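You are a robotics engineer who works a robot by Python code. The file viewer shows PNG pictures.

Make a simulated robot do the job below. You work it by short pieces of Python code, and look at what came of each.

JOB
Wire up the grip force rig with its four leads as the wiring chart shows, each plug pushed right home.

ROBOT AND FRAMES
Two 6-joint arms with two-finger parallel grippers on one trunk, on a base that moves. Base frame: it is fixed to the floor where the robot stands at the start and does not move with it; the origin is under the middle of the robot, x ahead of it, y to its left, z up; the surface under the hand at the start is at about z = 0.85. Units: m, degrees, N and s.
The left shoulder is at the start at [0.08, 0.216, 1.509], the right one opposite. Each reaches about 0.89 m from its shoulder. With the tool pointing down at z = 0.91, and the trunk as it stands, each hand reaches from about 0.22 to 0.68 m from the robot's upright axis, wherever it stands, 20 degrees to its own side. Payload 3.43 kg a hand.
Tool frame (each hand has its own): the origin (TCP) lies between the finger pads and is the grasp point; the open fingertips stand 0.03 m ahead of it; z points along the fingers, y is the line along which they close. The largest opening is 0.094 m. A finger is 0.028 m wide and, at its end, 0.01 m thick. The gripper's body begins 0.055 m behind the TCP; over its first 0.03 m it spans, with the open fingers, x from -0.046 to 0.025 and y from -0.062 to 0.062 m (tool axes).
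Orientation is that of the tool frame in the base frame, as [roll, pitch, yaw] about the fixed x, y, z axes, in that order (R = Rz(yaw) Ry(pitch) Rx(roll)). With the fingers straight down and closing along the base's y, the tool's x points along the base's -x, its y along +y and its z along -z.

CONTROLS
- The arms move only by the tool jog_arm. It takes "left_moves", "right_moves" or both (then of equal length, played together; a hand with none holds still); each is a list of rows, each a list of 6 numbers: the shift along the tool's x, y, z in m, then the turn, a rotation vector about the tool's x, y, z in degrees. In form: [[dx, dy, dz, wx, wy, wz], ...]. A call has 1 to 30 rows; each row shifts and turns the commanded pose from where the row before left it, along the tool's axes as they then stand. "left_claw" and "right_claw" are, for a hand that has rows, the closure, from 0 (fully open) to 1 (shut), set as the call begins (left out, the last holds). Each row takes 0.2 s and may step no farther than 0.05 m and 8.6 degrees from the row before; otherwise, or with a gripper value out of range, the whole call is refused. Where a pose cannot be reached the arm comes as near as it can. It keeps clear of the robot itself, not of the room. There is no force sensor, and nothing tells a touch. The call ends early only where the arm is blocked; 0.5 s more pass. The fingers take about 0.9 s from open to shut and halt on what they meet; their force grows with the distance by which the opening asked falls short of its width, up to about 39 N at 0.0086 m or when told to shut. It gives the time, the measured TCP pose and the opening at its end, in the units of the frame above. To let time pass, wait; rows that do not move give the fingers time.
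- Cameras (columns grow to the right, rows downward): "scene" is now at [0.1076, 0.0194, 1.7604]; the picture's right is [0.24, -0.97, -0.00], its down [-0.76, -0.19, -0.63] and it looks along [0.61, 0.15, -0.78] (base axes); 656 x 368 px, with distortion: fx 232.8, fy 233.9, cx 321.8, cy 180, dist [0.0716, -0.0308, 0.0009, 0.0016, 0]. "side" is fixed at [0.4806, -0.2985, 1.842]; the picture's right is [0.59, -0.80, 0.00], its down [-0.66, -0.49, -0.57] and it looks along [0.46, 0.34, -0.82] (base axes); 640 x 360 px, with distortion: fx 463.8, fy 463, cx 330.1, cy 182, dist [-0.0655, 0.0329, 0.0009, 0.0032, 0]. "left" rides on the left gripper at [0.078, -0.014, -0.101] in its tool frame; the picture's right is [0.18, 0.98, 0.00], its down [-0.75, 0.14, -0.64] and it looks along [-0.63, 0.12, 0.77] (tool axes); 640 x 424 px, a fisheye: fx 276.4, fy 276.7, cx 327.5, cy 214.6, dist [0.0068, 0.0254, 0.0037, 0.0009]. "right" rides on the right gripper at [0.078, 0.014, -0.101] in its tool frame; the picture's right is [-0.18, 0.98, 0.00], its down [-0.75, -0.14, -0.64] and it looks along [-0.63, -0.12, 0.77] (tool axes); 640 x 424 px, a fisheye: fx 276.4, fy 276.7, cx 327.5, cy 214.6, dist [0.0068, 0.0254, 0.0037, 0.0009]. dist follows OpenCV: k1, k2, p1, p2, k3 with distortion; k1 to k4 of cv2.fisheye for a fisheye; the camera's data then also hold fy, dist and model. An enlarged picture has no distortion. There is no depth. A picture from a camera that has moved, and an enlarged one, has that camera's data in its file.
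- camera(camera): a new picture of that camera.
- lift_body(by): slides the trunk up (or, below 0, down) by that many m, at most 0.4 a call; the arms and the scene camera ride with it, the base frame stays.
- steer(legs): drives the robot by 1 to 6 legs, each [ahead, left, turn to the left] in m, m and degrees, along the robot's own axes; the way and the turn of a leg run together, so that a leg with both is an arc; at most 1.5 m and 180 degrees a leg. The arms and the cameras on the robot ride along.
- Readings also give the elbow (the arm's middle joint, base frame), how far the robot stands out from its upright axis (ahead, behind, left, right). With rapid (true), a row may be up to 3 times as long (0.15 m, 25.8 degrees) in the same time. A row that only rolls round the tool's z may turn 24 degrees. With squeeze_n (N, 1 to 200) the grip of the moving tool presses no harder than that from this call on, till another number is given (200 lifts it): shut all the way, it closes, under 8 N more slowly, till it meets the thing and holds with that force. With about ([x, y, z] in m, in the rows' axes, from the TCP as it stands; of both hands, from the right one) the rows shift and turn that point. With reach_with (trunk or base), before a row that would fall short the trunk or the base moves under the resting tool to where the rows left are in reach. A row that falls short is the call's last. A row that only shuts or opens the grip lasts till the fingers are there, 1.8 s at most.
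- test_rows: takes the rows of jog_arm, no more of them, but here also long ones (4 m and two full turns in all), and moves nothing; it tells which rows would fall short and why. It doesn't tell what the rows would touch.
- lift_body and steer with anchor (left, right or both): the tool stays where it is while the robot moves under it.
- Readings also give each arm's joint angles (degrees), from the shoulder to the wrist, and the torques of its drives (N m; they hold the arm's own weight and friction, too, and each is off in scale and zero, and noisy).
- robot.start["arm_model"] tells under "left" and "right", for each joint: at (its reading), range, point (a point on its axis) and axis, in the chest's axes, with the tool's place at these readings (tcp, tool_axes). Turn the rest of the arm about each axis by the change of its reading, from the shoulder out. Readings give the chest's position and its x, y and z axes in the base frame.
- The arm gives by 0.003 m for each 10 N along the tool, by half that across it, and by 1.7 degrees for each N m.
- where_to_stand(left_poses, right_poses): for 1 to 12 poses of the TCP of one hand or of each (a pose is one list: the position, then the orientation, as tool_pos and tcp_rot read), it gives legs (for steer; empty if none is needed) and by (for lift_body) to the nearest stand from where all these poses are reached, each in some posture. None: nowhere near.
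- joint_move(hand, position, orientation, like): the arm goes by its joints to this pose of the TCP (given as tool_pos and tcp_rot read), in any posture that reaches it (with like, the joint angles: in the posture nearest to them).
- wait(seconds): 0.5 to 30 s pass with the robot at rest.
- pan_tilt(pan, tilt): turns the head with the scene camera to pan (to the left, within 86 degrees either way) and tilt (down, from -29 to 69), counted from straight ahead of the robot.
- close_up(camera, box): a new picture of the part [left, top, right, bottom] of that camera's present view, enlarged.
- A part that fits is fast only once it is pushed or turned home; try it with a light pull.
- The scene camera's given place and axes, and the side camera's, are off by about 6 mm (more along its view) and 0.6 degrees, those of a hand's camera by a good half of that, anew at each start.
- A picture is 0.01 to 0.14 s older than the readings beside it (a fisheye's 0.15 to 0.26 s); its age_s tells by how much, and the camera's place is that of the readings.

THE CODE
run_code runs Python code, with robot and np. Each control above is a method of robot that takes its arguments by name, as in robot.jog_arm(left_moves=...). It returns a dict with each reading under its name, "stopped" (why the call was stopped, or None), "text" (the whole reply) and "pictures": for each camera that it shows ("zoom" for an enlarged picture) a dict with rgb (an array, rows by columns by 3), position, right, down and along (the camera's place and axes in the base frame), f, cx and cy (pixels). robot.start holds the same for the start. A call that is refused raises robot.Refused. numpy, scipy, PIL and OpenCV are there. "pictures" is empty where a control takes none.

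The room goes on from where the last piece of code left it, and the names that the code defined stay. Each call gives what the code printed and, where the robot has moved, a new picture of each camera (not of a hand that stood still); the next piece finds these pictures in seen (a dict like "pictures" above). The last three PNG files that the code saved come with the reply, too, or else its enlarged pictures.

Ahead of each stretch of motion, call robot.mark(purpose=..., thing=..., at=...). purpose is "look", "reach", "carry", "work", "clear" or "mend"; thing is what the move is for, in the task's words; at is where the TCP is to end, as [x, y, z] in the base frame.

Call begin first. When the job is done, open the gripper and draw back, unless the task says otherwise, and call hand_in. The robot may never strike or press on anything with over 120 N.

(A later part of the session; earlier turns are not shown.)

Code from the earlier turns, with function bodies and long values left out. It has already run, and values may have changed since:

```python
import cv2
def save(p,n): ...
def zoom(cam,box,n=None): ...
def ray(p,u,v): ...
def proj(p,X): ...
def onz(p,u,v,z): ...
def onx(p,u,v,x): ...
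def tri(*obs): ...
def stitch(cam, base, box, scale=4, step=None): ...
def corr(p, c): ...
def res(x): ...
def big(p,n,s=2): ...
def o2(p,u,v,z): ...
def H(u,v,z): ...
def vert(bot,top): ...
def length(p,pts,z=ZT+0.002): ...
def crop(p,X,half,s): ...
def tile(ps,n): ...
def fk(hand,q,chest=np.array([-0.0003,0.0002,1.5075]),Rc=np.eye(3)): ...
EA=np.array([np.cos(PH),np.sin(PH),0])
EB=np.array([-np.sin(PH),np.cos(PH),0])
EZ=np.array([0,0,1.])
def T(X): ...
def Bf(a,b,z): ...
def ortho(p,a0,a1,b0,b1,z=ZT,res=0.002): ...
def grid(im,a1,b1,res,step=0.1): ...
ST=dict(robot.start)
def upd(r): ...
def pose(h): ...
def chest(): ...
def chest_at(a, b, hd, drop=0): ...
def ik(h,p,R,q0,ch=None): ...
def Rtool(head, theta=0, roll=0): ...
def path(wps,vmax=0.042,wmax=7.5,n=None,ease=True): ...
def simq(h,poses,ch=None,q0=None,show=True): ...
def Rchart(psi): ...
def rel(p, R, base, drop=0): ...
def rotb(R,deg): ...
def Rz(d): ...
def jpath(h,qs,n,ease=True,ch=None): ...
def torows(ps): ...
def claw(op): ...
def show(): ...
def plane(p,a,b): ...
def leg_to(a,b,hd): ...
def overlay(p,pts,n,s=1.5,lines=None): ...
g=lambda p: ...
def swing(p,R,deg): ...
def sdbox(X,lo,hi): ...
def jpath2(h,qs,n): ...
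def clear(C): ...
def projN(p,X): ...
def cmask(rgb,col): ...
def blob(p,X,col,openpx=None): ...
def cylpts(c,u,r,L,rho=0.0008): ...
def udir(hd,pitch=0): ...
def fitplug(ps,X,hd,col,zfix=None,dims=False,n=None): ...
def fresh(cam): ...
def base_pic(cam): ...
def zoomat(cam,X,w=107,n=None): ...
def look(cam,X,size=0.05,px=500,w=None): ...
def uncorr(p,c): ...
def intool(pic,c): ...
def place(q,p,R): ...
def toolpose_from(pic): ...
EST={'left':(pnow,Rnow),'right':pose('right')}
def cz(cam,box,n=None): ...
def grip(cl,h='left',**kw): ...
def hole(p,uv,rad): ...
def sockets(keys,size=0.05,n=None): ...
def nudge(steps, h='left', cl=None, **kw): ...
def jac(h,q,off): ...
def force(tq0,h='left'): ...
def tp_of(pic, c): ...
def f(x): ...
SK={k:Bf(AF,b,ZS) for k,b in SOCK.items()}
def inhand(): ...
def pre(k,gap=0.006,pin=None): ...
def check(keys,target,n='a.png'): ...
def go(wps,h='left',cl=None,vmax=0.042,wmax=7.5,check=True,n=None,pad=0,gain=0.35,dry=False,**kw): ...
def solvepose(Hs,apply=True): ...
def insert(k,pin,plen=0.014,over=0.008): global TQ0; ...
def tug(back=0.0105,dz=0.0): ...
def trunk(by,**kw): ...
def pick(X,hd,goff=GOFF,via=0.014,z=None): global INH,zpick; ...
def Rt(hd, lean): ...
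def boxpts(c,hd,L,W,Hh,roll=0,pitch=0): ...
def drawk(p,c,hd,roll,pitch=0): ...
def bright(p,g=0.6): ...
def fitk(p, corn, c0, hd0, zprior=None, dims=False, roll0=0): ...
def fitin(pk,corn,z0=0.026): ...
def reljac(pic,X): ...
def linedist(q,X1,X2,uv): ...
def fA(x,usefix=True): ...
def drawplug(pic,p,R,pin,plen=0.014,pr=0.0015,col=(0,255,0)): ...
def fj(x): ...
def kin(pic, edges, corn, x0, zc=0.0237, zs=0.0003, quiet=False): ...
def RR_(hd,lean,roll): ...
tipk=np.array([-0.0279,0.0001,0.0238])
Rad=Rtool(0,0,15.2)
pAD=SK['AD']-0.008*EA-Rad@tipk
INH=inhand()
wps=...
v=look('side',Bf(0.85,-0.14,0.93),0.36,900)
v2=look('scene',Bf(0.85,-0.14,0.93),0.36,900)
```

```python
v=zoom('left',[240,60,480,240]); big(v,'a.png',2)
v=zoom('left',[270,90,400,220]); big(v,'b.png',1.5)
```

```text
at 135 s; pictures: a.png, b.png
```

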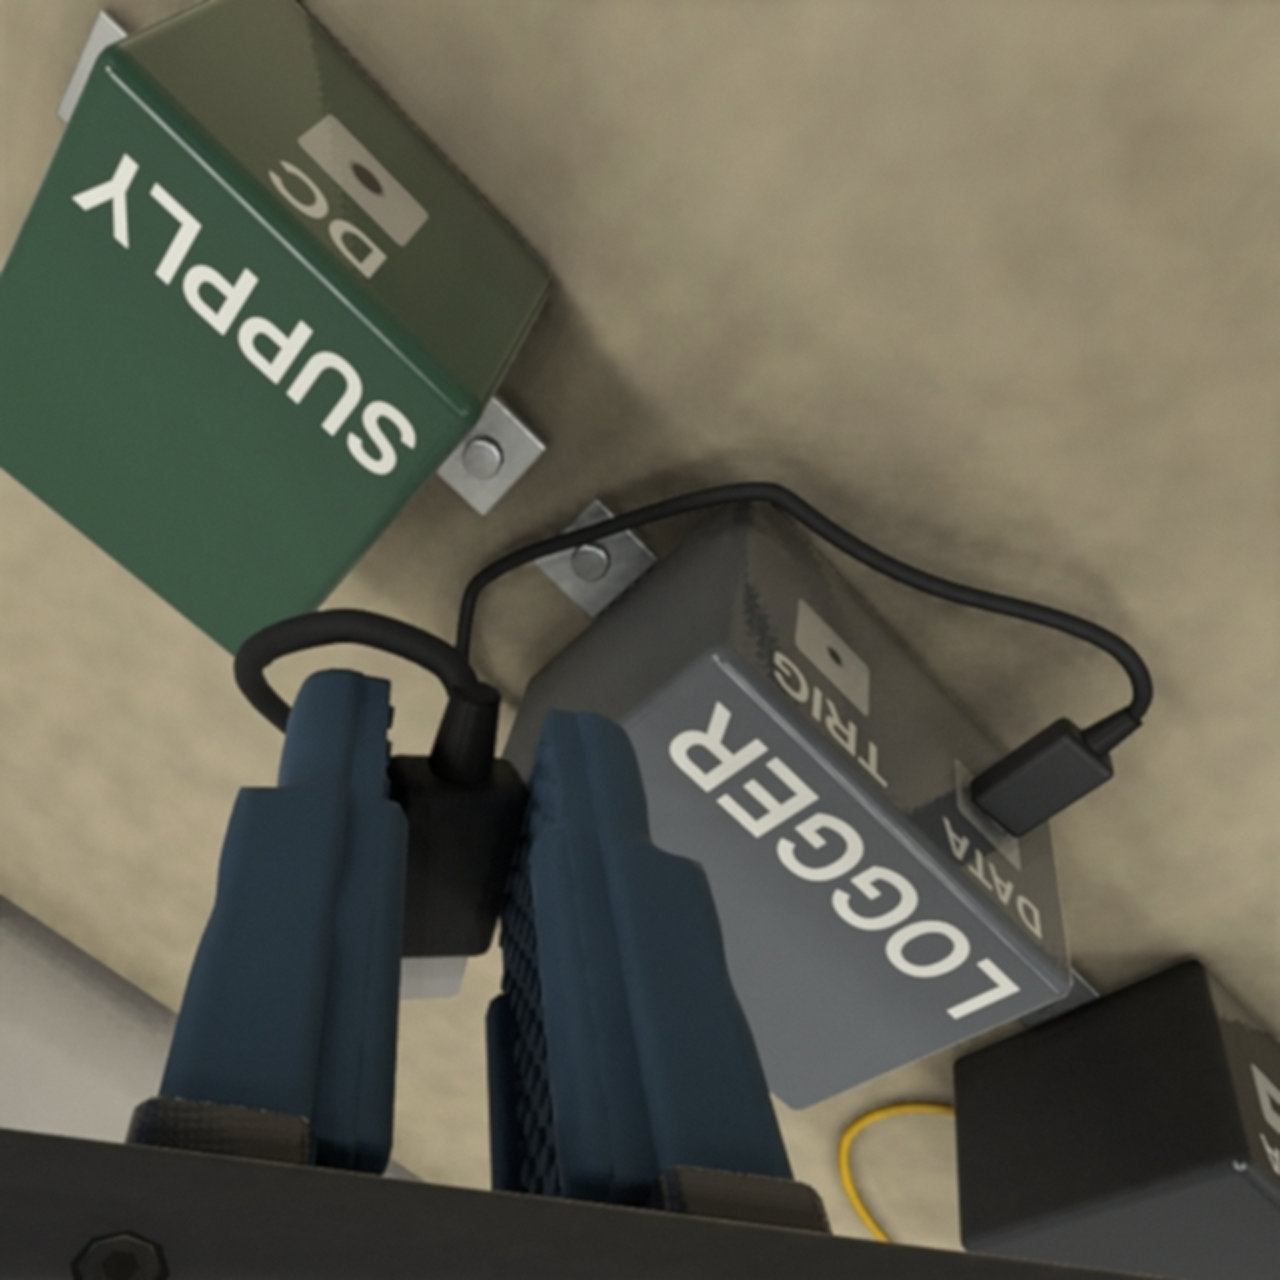

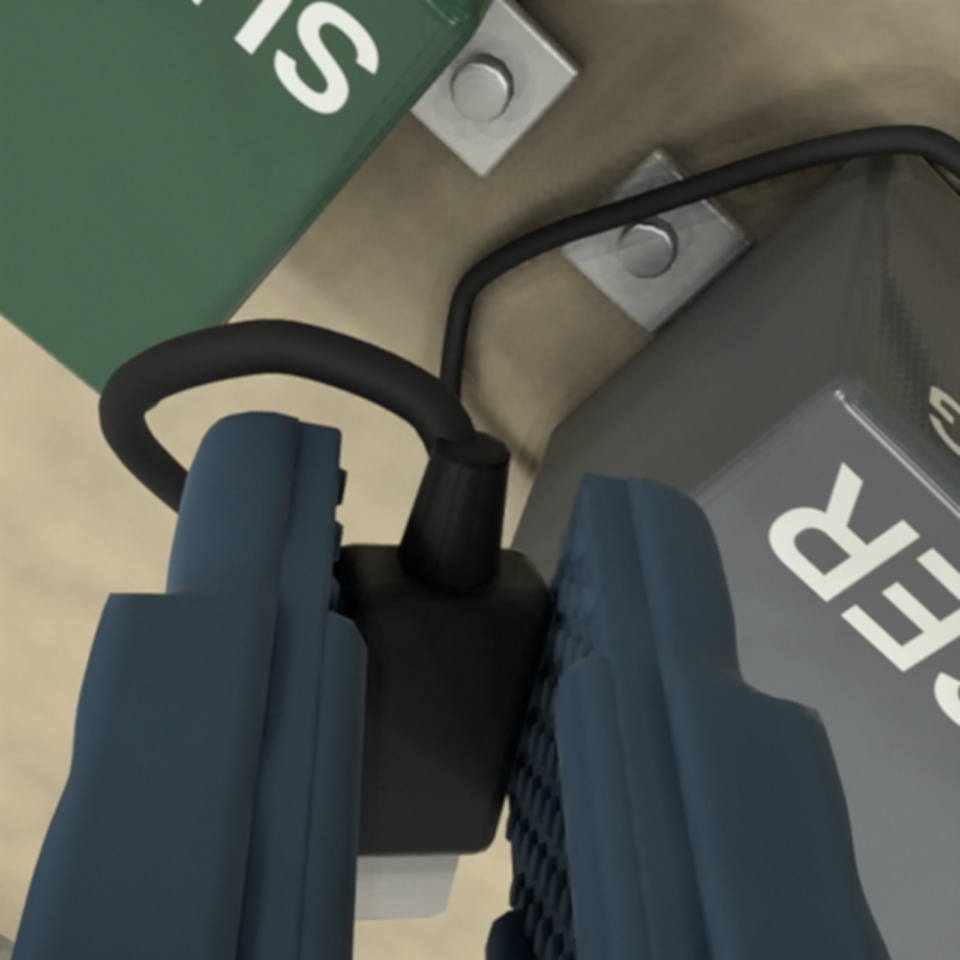

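```python
wps=[(Bf(0.745,-0.205,1.01),RR_(20,6,-5)),(Bf(0.69,-0.185,0.965),RR_(10,3,-3)),(Bf(0.725,-0.075,0.945),RR_(3,3,2)),(Bf(0.768,0.03,0.923),RR_(0,2,12)),(pAD,Rad)]
ps_=go(wps,vmax=0.036,dry=True)
robot.mark(purpose='carry',thing='black plug to AMPLIFIER DATA',at=list(pAD))
go(wps,vmax=0.036,pad=3)
print(ST['left_joint torques'])
old=INH; INH=inhand(); tile([old,INH],'a.png')
Hs=check(['DC','CH2','TRIG'],'AD','b.png')
v=look('side',Bf(0.8,-0.06,0.9),0.36,900); save(v,'c.png')
```

```text
left rows 14 max err 0.0000 min margin 4.0 end q [  -7.    1.    0.  103.  -14. -111.   27.] max dq [5. 4. 0. 3. 3. 1. 7.]
left rows 14 max err 0.0000 min margin 4.0 end q [  -7.    1.    0.  103.  -14. -111.   27.] max dq [5. 4. 0. 3. 3. 1. 7.]
at [0.7902 0.0583 0.9141] err mm [ 0.5  1.3 -0.3] [-0.1  -0.1   0.05] open 0.0171 chest z 1.4376 t 138.4
[1.0, 5.5, 0.51, 5.62, -0.08, -0.32, 0.23]
DC not seen
CH2 seen minus model mm [ 0.29 -0.6   0.  ]
TRIG seen minus model mm [-0.9   1.29  0.  ]
at 138 s; pictures: scene, left, side, a.png, b.png, c.png
```

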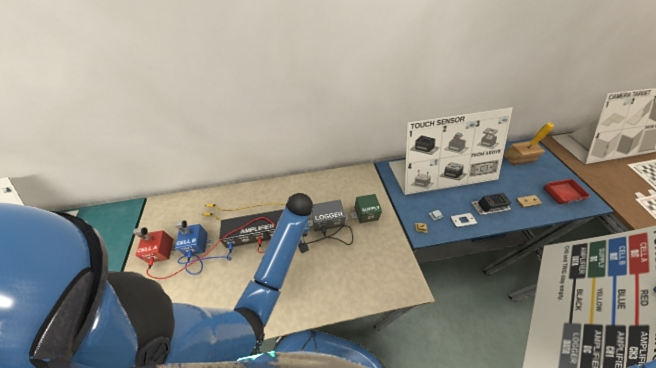

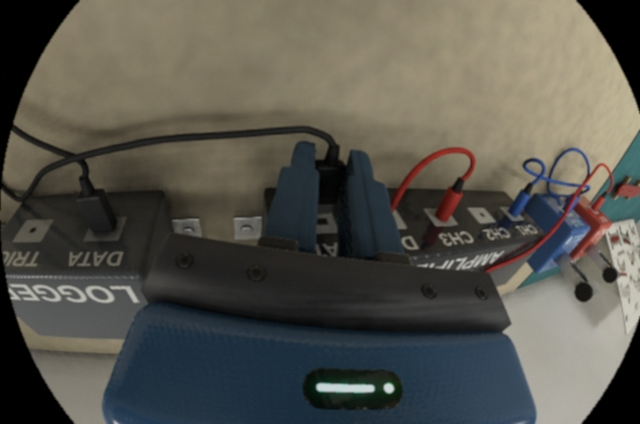

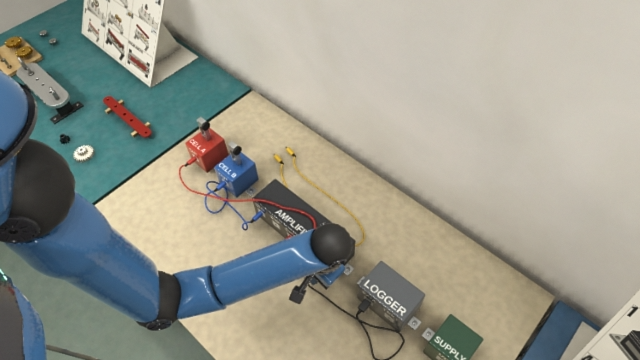

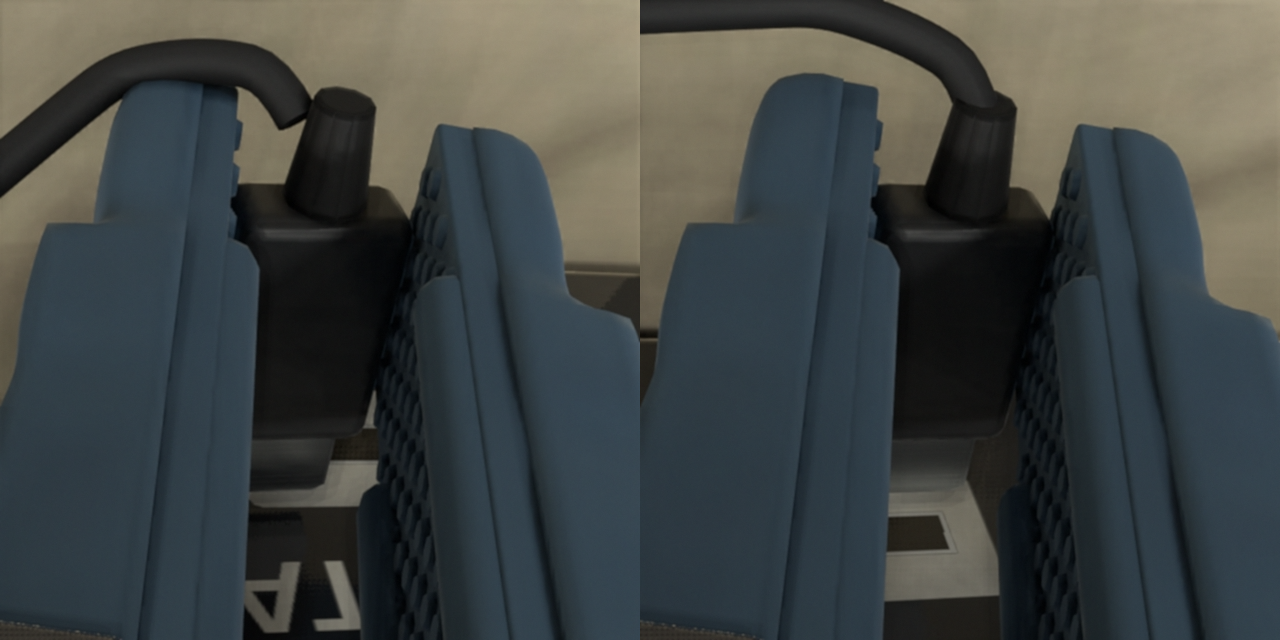

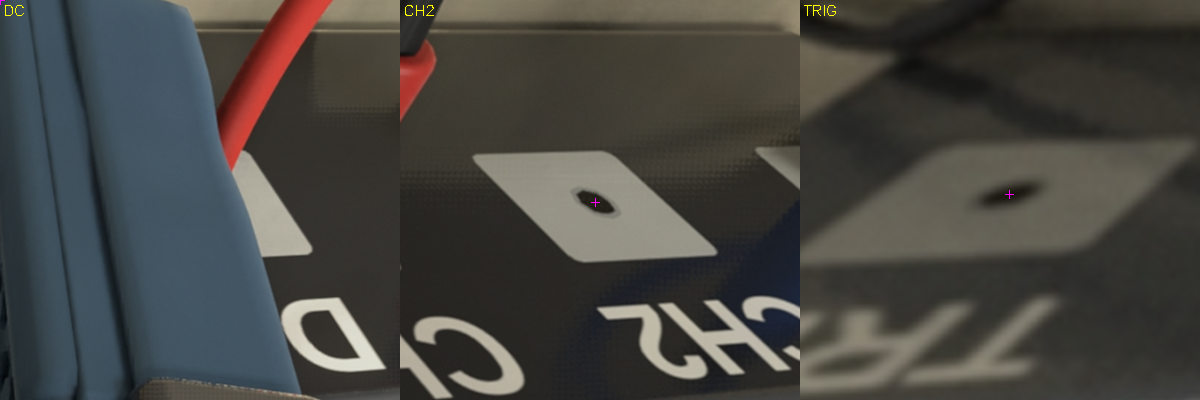

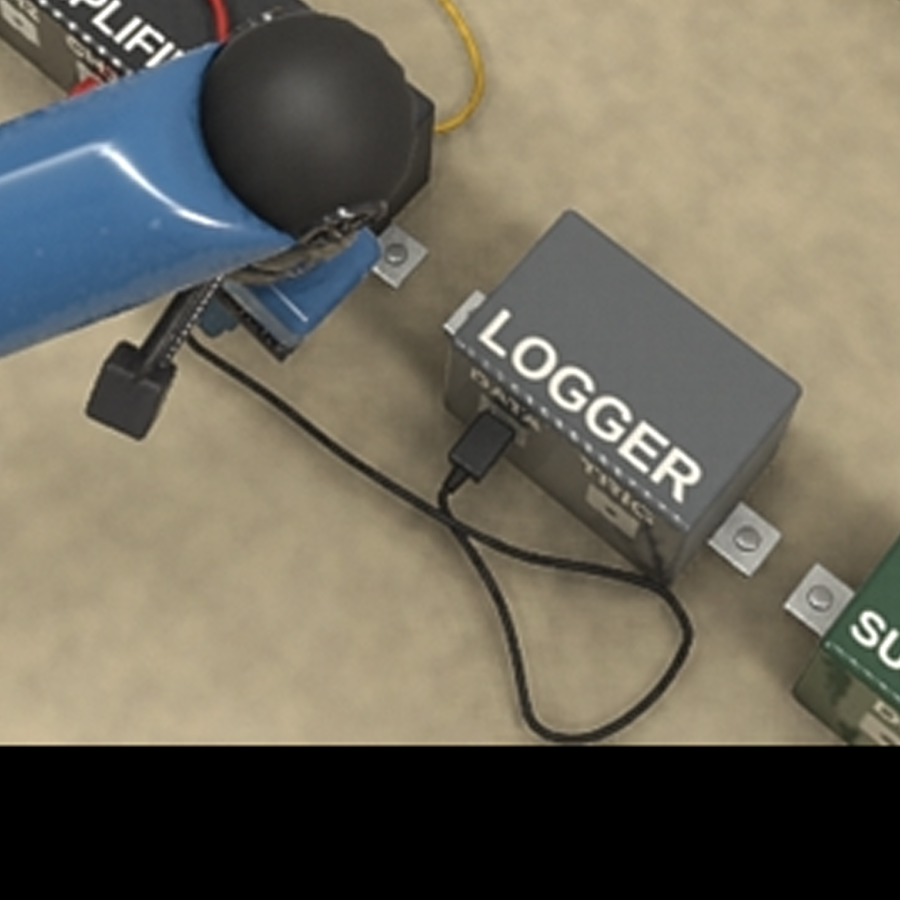

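```python
solvepose(Hs)
p,R=EST['left']; print('tip to hole',T(SK['AD']-(p+R@tipk))*1000)
ph=look('left',SK['AD']-0.012*EA,0.045,1000)
g=bright(ph) if False else dict(ph,rgb=(255*(ph['rgb']/255.)**0.6).astype(np.uint8))
save(g,'a.png')
im=g['rgb'].copy()
def poly(im,pic,P,col): cv2.polylines(im,[np.round(np.array([proj(pic,X) for X in P])*16).astype(np.int32)],True,col,1,cv2.LINE_AA,4)
rect=lambda X,w,h:[X+sb*w*EB+sz*h*EZ for sb,sz in((-1,-1),(1,-1),(1,1),(-1,1))]
poly(im,ph,rect(SK['AD'],0.006,0.00225),(0,255,255)); poly(im,ph,rect(SK['AD'],0.0118,0.0098),(0,255,255))
tp=p+R@tipk; poly(im,ph,rect(tp,0.006,0.00225),(255,0,255)); poly(im,ph,rect(tp-0.009*EA,0.008,0.004),(0,255,0)); poly(im,ph,rect(tp-0.0345*EA,0.008,0.004),(0,255,0))
save(dict(rgb=im),'b.png')
```

```text
pose corr mm [-0.38 -0.11  0.65] [-0.08 -0.01  0.08] res [ 0.1 -0.2 -0.1  0.3]
tip to hole [ 8.1901 -0.3284 -0.5404]
at 138 s; pictures: a.png, b.png
```

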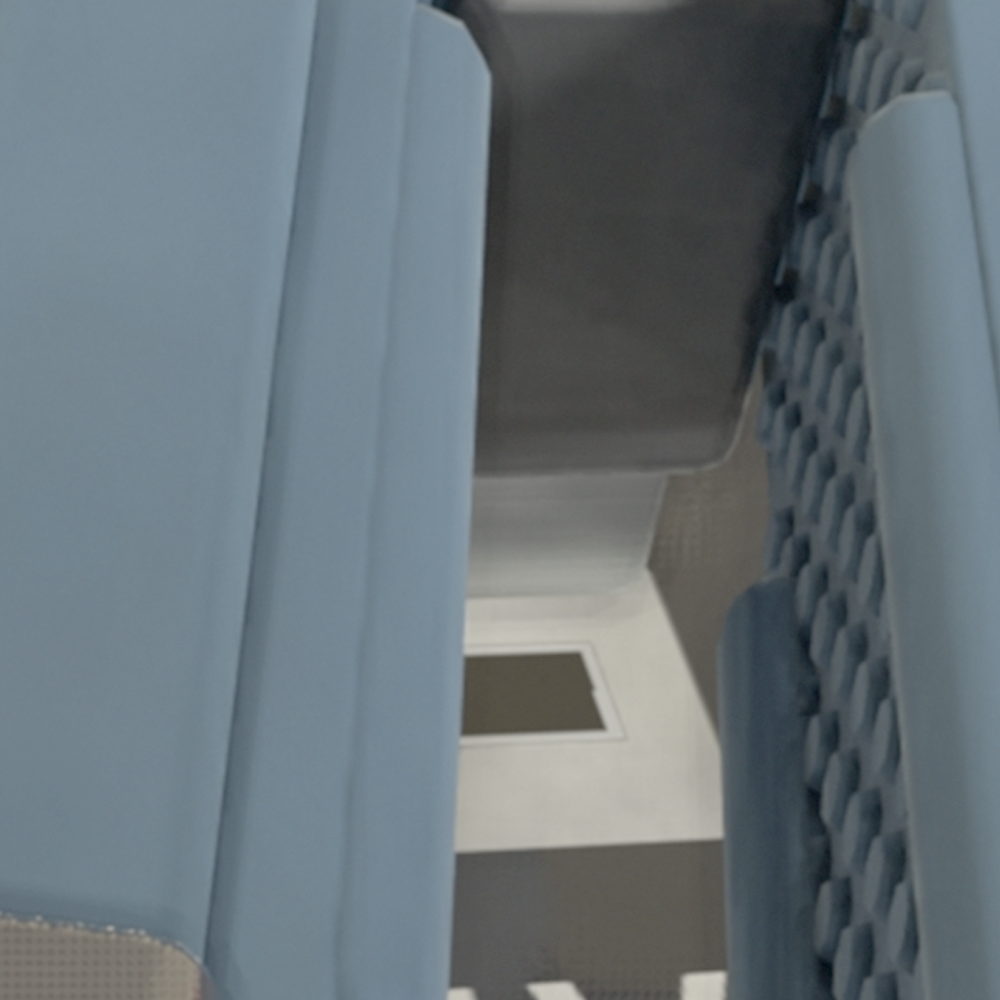

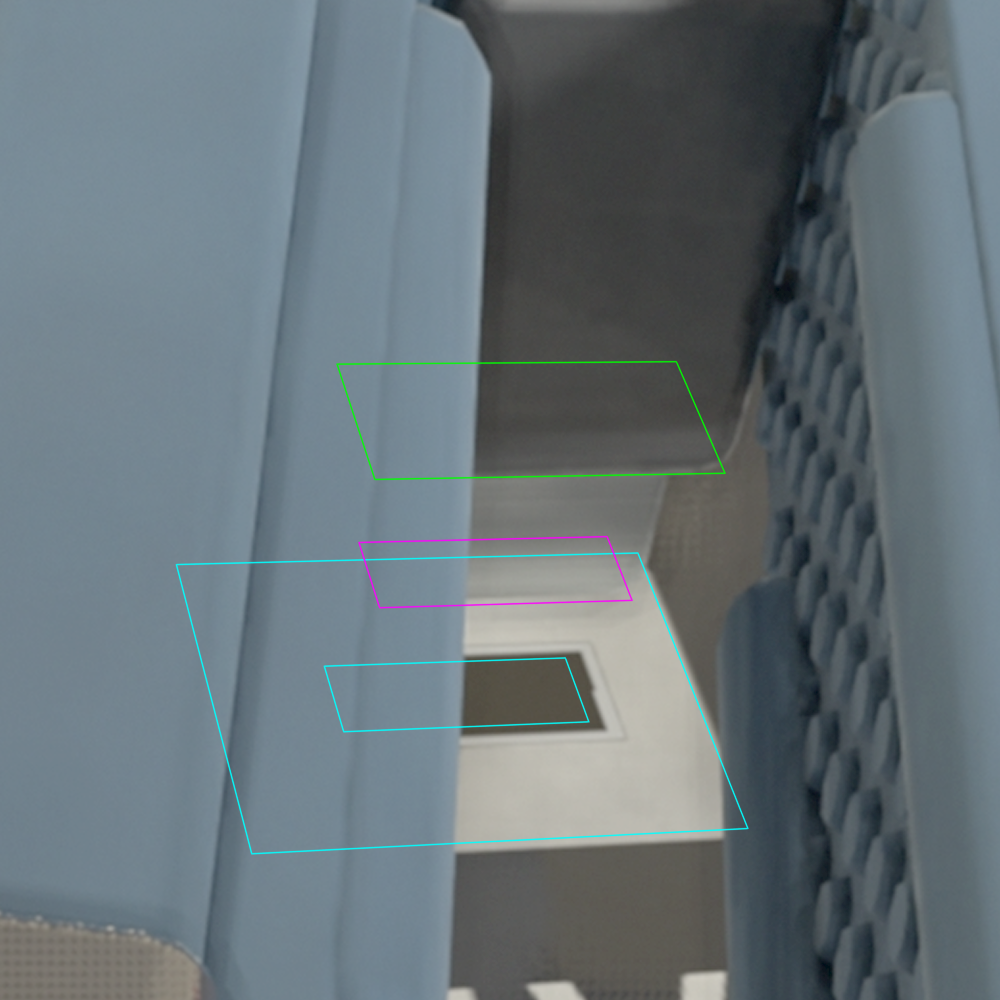

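```python
robot.mark(purpose='work',thing='black plug into AMPLIFIER DATA',at=list(pAD+0.017*EA))
p,R=EST['left']; d=T(SK['AD']-(p+R@tipk)); TQ0=np.array(ST['left_joint torques'])
nudge([Bf(0.005,d[1]*0.7,d[2]*0.7),0.004*EA,0.003*EA]); F=force(TQ0); print(F)
if abs(F[0][0])<6:
    nudge([0.0045*EA]*3); print(force(TQ0))
    p,R=pose('left'); print('body front to face',(T(SK['AD']-(p+R@tipk))[0]+0.009)*1000)
old=INH; INH=inhand(); tile([old,INH],'a.png')
```

```text
at [0.8004 0.0574 0.9149] err mm [-1.1  0.2  0.3] [ 0.02  0.04 -0.05] open 0.0158 tq [1.59, 7.83, 0.49, 6.19, -0.82, 0.5, 0.21] t 139.9
(array([4.6, 1. , 0.7]), array([-0.34,  0.19, -0.29, -0.06, -0.01, -0.04]))
at [0.8017 0.0574 0.9147] err mm [-13.3   0.2   0.1] [-0.09  1.64  0.25] open 0.0158 tq [6.81, 18.0, 0.46, 9.16, -4.41, 5.99, 0.17] t 140.9
(array([33.4,  6.6, -3.8]), array([-0.7 , -0.25, -0.18, -0.13,  0.01, -0.17]))
body front to face 5.718462638067825
at 141 s; pictures: scene, right, left, side, a.png
```

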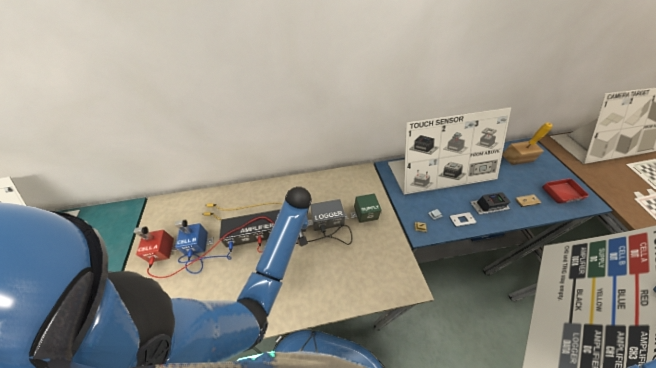

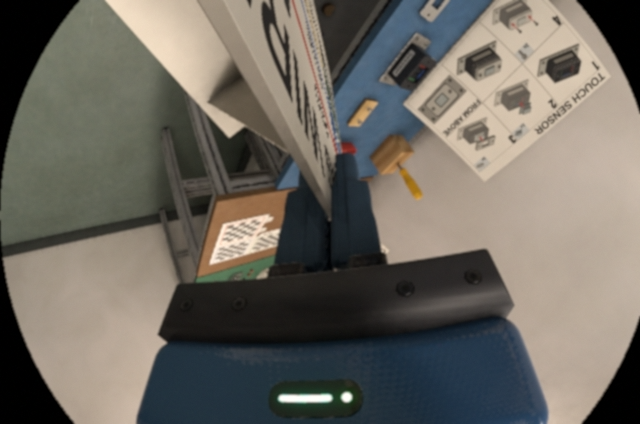

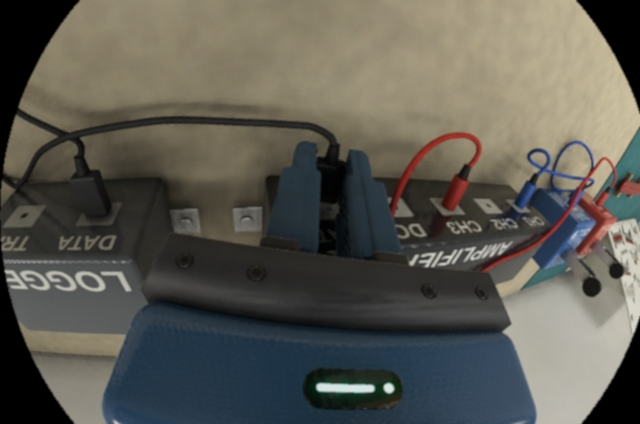

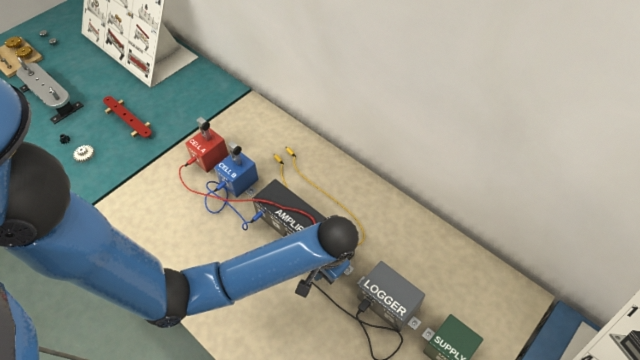

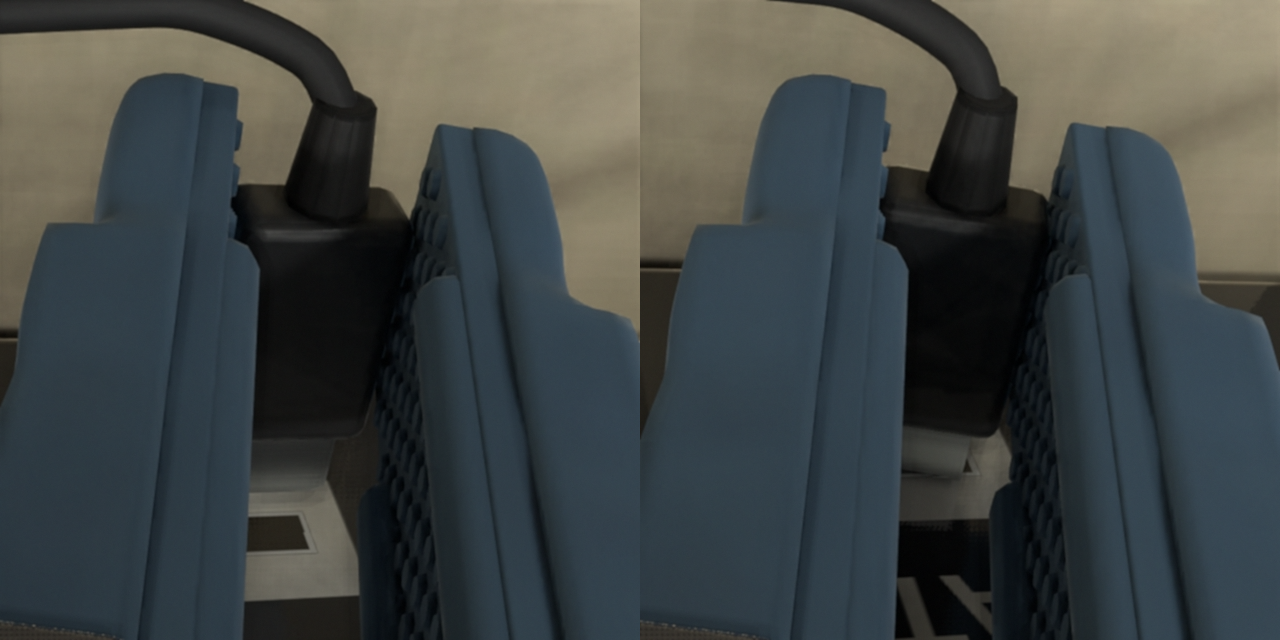

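```python
p,R=EST['left']; print(T(p))
tipk=np.array([-0.0277,0.0002,0.0243]); pAD=SK['AD']-0.006*EA-Rtool(0)@tipk
robot.mark(purpose='mend',thing='black plug at AMPLIFIER DATA',at=list(pAD))
w1=p-0.0215*EA
go([(w1,R),(pAD,Rtool(0))],vmax=0.012,wmax=6,pad=3)
print(ST['left_joint torques'])
Hs=check(['DC','CH2','TRIG'],'AD'); solvepose(Hs)
p,R=EST['left']; print('tip to hole',T(SK['AD']-(p+R@tipk))*1000)
def kview(tipk,k='AD'):
    p,R=EST['left']; ph=look('left',SK[k]-0.017*EA,0.055,1000)
    g=dict(ph,rgb=(255*(ph['rgb']/255.)**0.6).astype(np.uint8)); save(g,'a.png'); im=g['rgb'].copy()
    poly(im,ph,rect(SK[k],0.00675,0.00275),(0,255,255)); poly(im,ph,rect(SK[k],0.012,0.01),(0,255,255))
    tp=p+R@tipk; poly(im,ph,rect(tp,0.006,0.00225),(255,0,255)); poly(im,ph,rect(tp-0.009*EA,0.008,0.004),(0,255,0)); poly(im,ph,rect(tp-0.0345*EA,0.008,0.004),(0,255,0))
    save(dict(rgb=im),'b.png'); return ph
ph=kview(tipk)
```

```text
[0.815  0.0572 0.9146]
left rows 7 max err 0.0000 min margin 4.8 end q [   3.   -3.    0.  107.    0. -105.   22.] max dq [3. 1. 0. 2. 5. 2. 2.]
at [0.7927 0.0623 0.9152] err mm [ 0.8 -0.9 -0.6] [ 0.4  -0.3   0.15] open 0.0158 chest z 1.4376 t 143.0
[0.47, 5.32, 0.76, 5.86, 0.2, -0.22, 0.27]
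DC not seen
CH2 seen minus model mm [-0.8  -1.11  0.  ]
TRIG seen minus model mm [-0.44  1.11  0.  ]
pose corr mm [-0.09 -0.05  0.79] [ 0.02 -0.01 -0.04] res [ 0.1  0.2 -0.1 -0. ]
tip to hole [ 5.7745  0.3064 -0.6377]
at 143 s; pictures: scene, right, left, side, a.png, b.png
```

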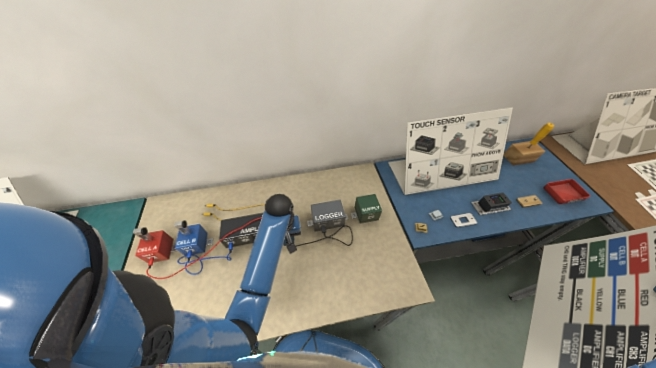

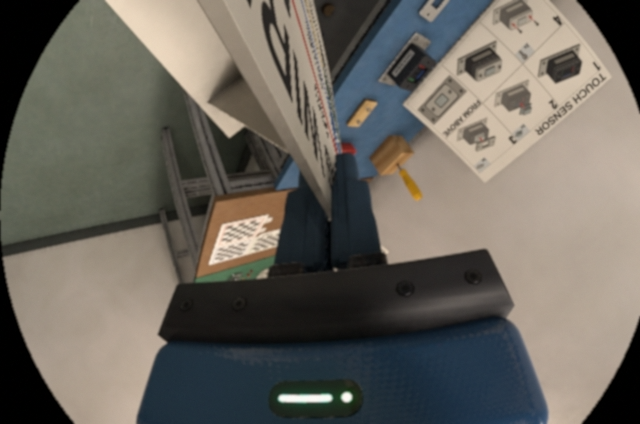

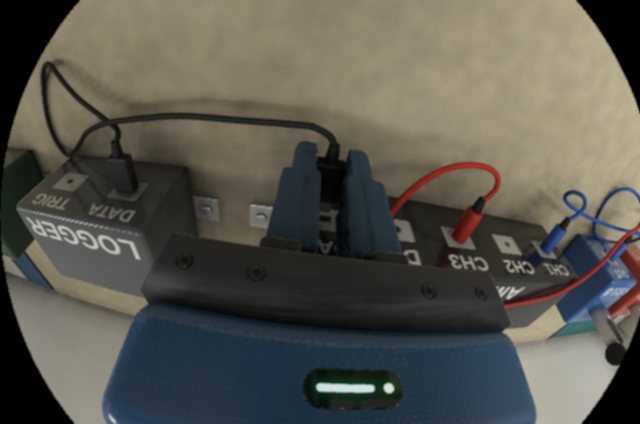

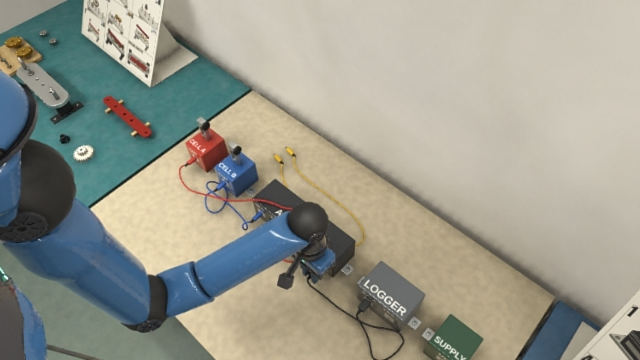

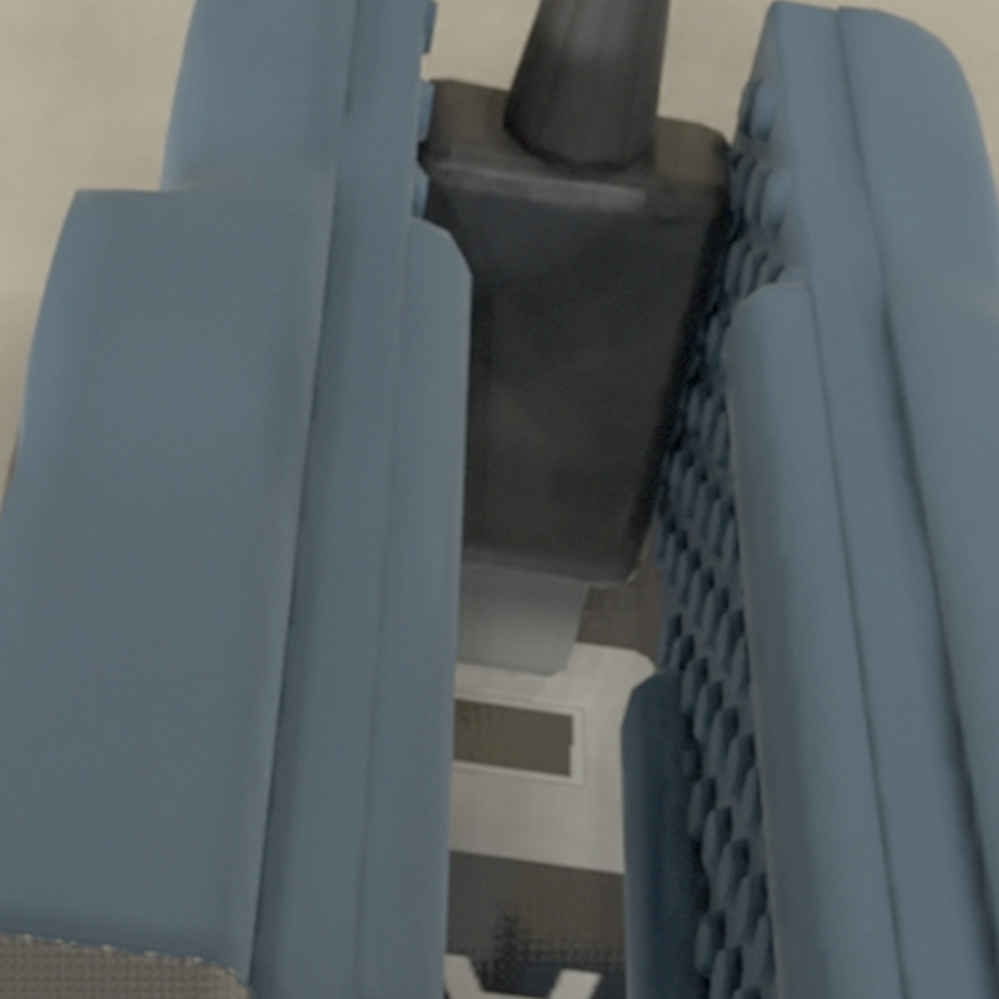

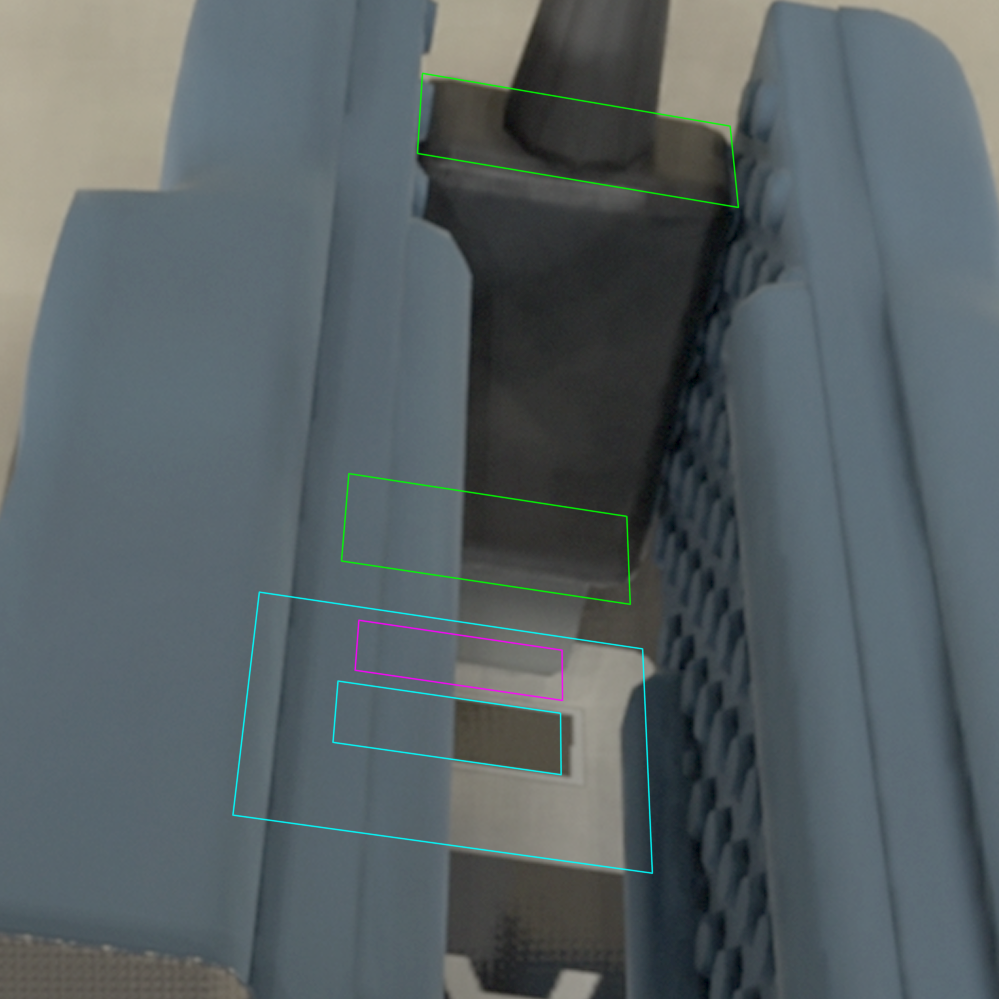

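```python
tipk=np.array([-0.0274,0.0000,0.0254]); Rn=Rtool(0,-1.7)
hole_=SK['AD']+0.0003*EB
robot.mark(purpose='work',thing='black plug into AMPLIFIER DATA',at=list(hole_+0.009*EA-Rn@tipk))
TQ0=np.array(ST['left_joint torques'])
go([(hole_-0.002*EA-Rn@tipk,Rn),(hole_+0.005*EA-Rn@tipk,Rn)],n=3,gain=0)
F=force(TQ0); print(F)
old=INH; INH=inhand(); tile([old,INH],'a.png')
```

```text
at [0.802  0.0635 0.9132] err mm [-0.5 -0.2 -2.9] [0.1  0.3  0.25] open 0.0158 chest z 1.4376 t 144.0
(array([4.9, 0.4, 0.2]), array([ 0.26, -0.2 ,  0.12,  0.03,  0.01, -0.06]))
at 144 s; pictures: scene, left, side, a.png
```

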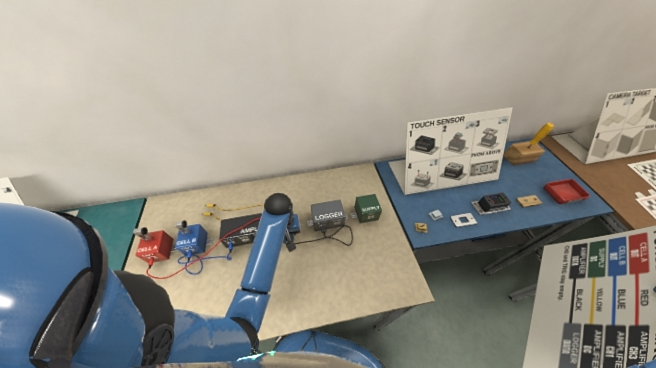

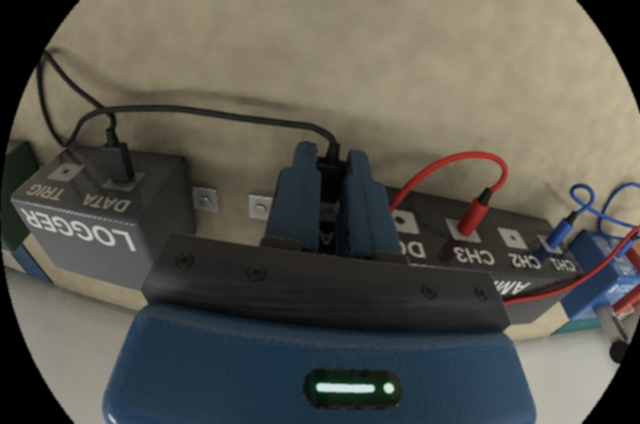

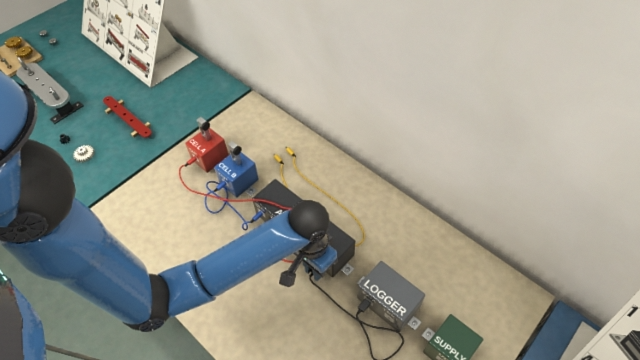

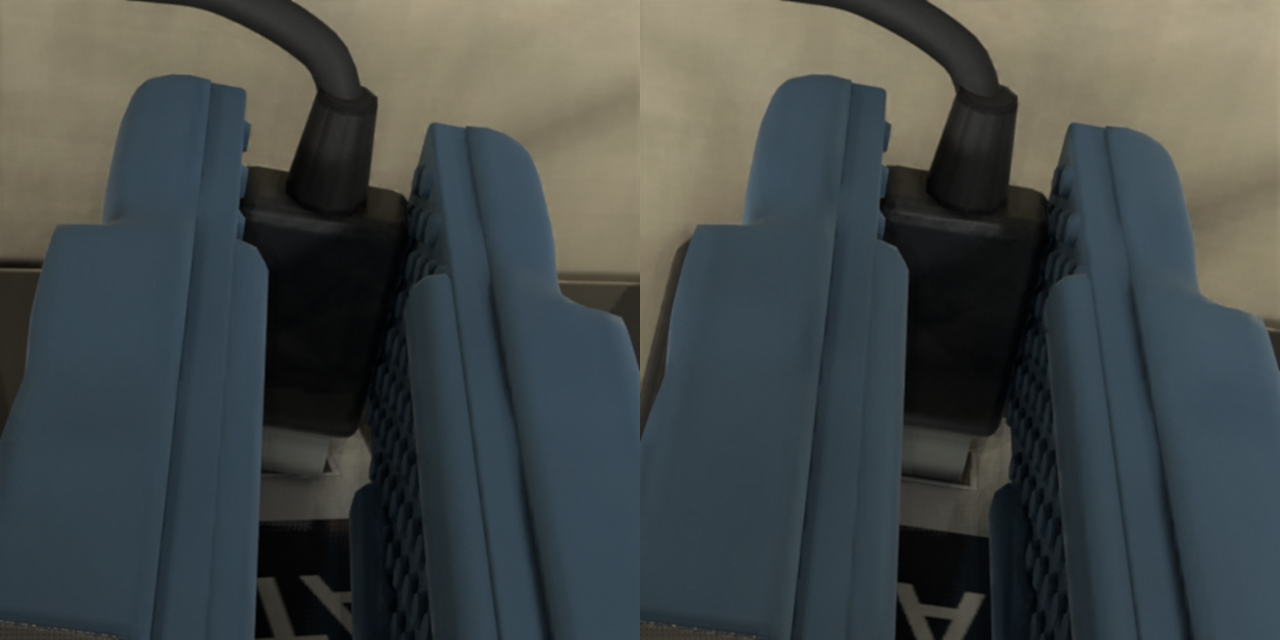

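```python
upd(robot.wait(seconds=0.5)); show(); print(force(TQ0)); ph=kview(tipk)
```

```text
left T [0.8021 0.0635 0.9132] open 0.0158 q [   2.5   -2.5    0.   107.4   -0.6 -103.6   22.4]
right T [ 0.4027 -0.7282  1.1544] open 0.0069 q [  67.8   30.2    0.    98.3   40.7 -109.5  -17.7]
chest [0.3222 0.0302 1.4377] hd -24.92 base [0.3239, -0.0034, -30.3] t 144.5
(array([ 5.1,  0.2, -0.5]), array([ 0.03, -0.23,  0.11, -0.  ,  0.01, -0.05]))
at 145 s; pictures: scene, side, a.png, b.png
```

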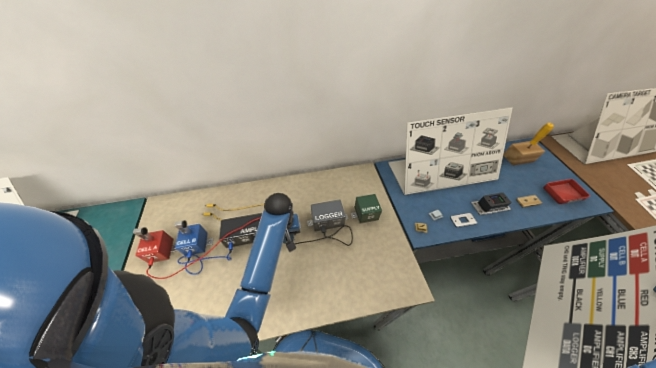

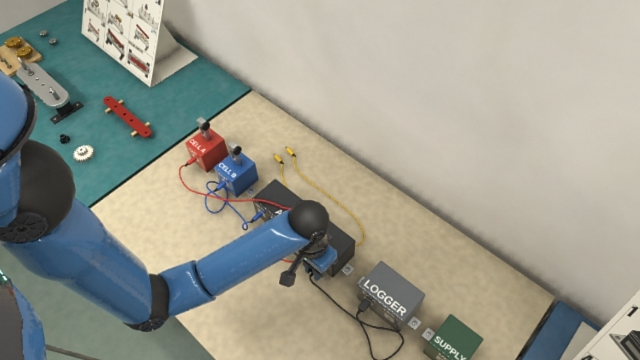

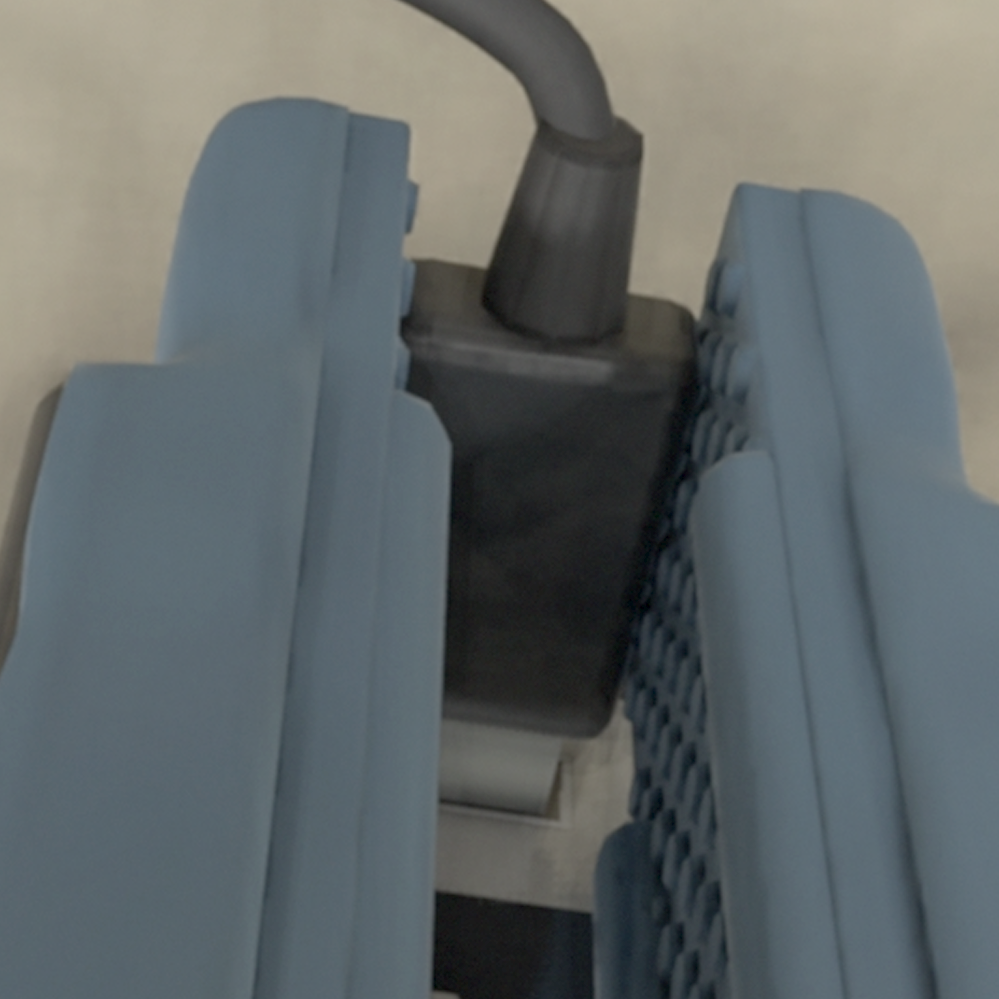

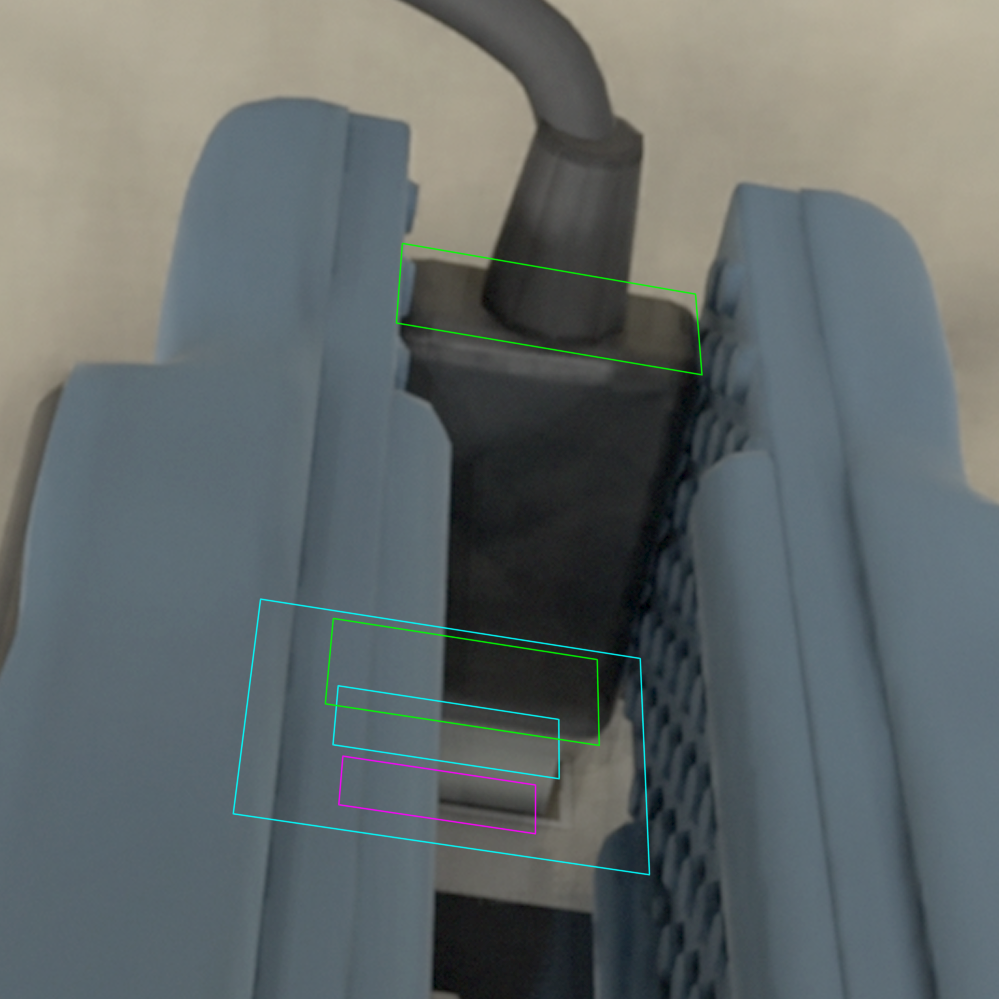

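```python
nudge([0.004*EA]*2); F=force(TQ0); print(F)
if F[0][0]<15:
    nudge([0.0028*EA]*2); print(force(TQ0))
upd(robot.wait(seconds=0.5)); ph=kview(tipk)
```

```text
at [0.807  0.0644 0.9154] err mm [-3.4  0.7 -0.7] [0.1  0.7  0.15] open 0.0158 tq [2.18, 9.47, 0.64, 8.17, -1.11, 2.12, 0.23] t 145.4
(array([11.4,  1.5, -0.3]), array([-0.28, -1.2 ,  0.58, -0.05,  0.05, -0.07]))
at [0.8073 0.064  0.9152] err mm [-8.8  0.3 -0.9] [0.1  1.2  0.05] open 0.0158 tq [4.42, 13.56, 0.96, 8.51, -2.15, 4.07, 0.17] t 146.0
(array([21.5,  3. , -3.6]), array([ 0.16, -0.75,  0.39,  0.01,  0.03, -0.16]))
at 147 s; pictures: scene, left, side, a.png, b.png
```

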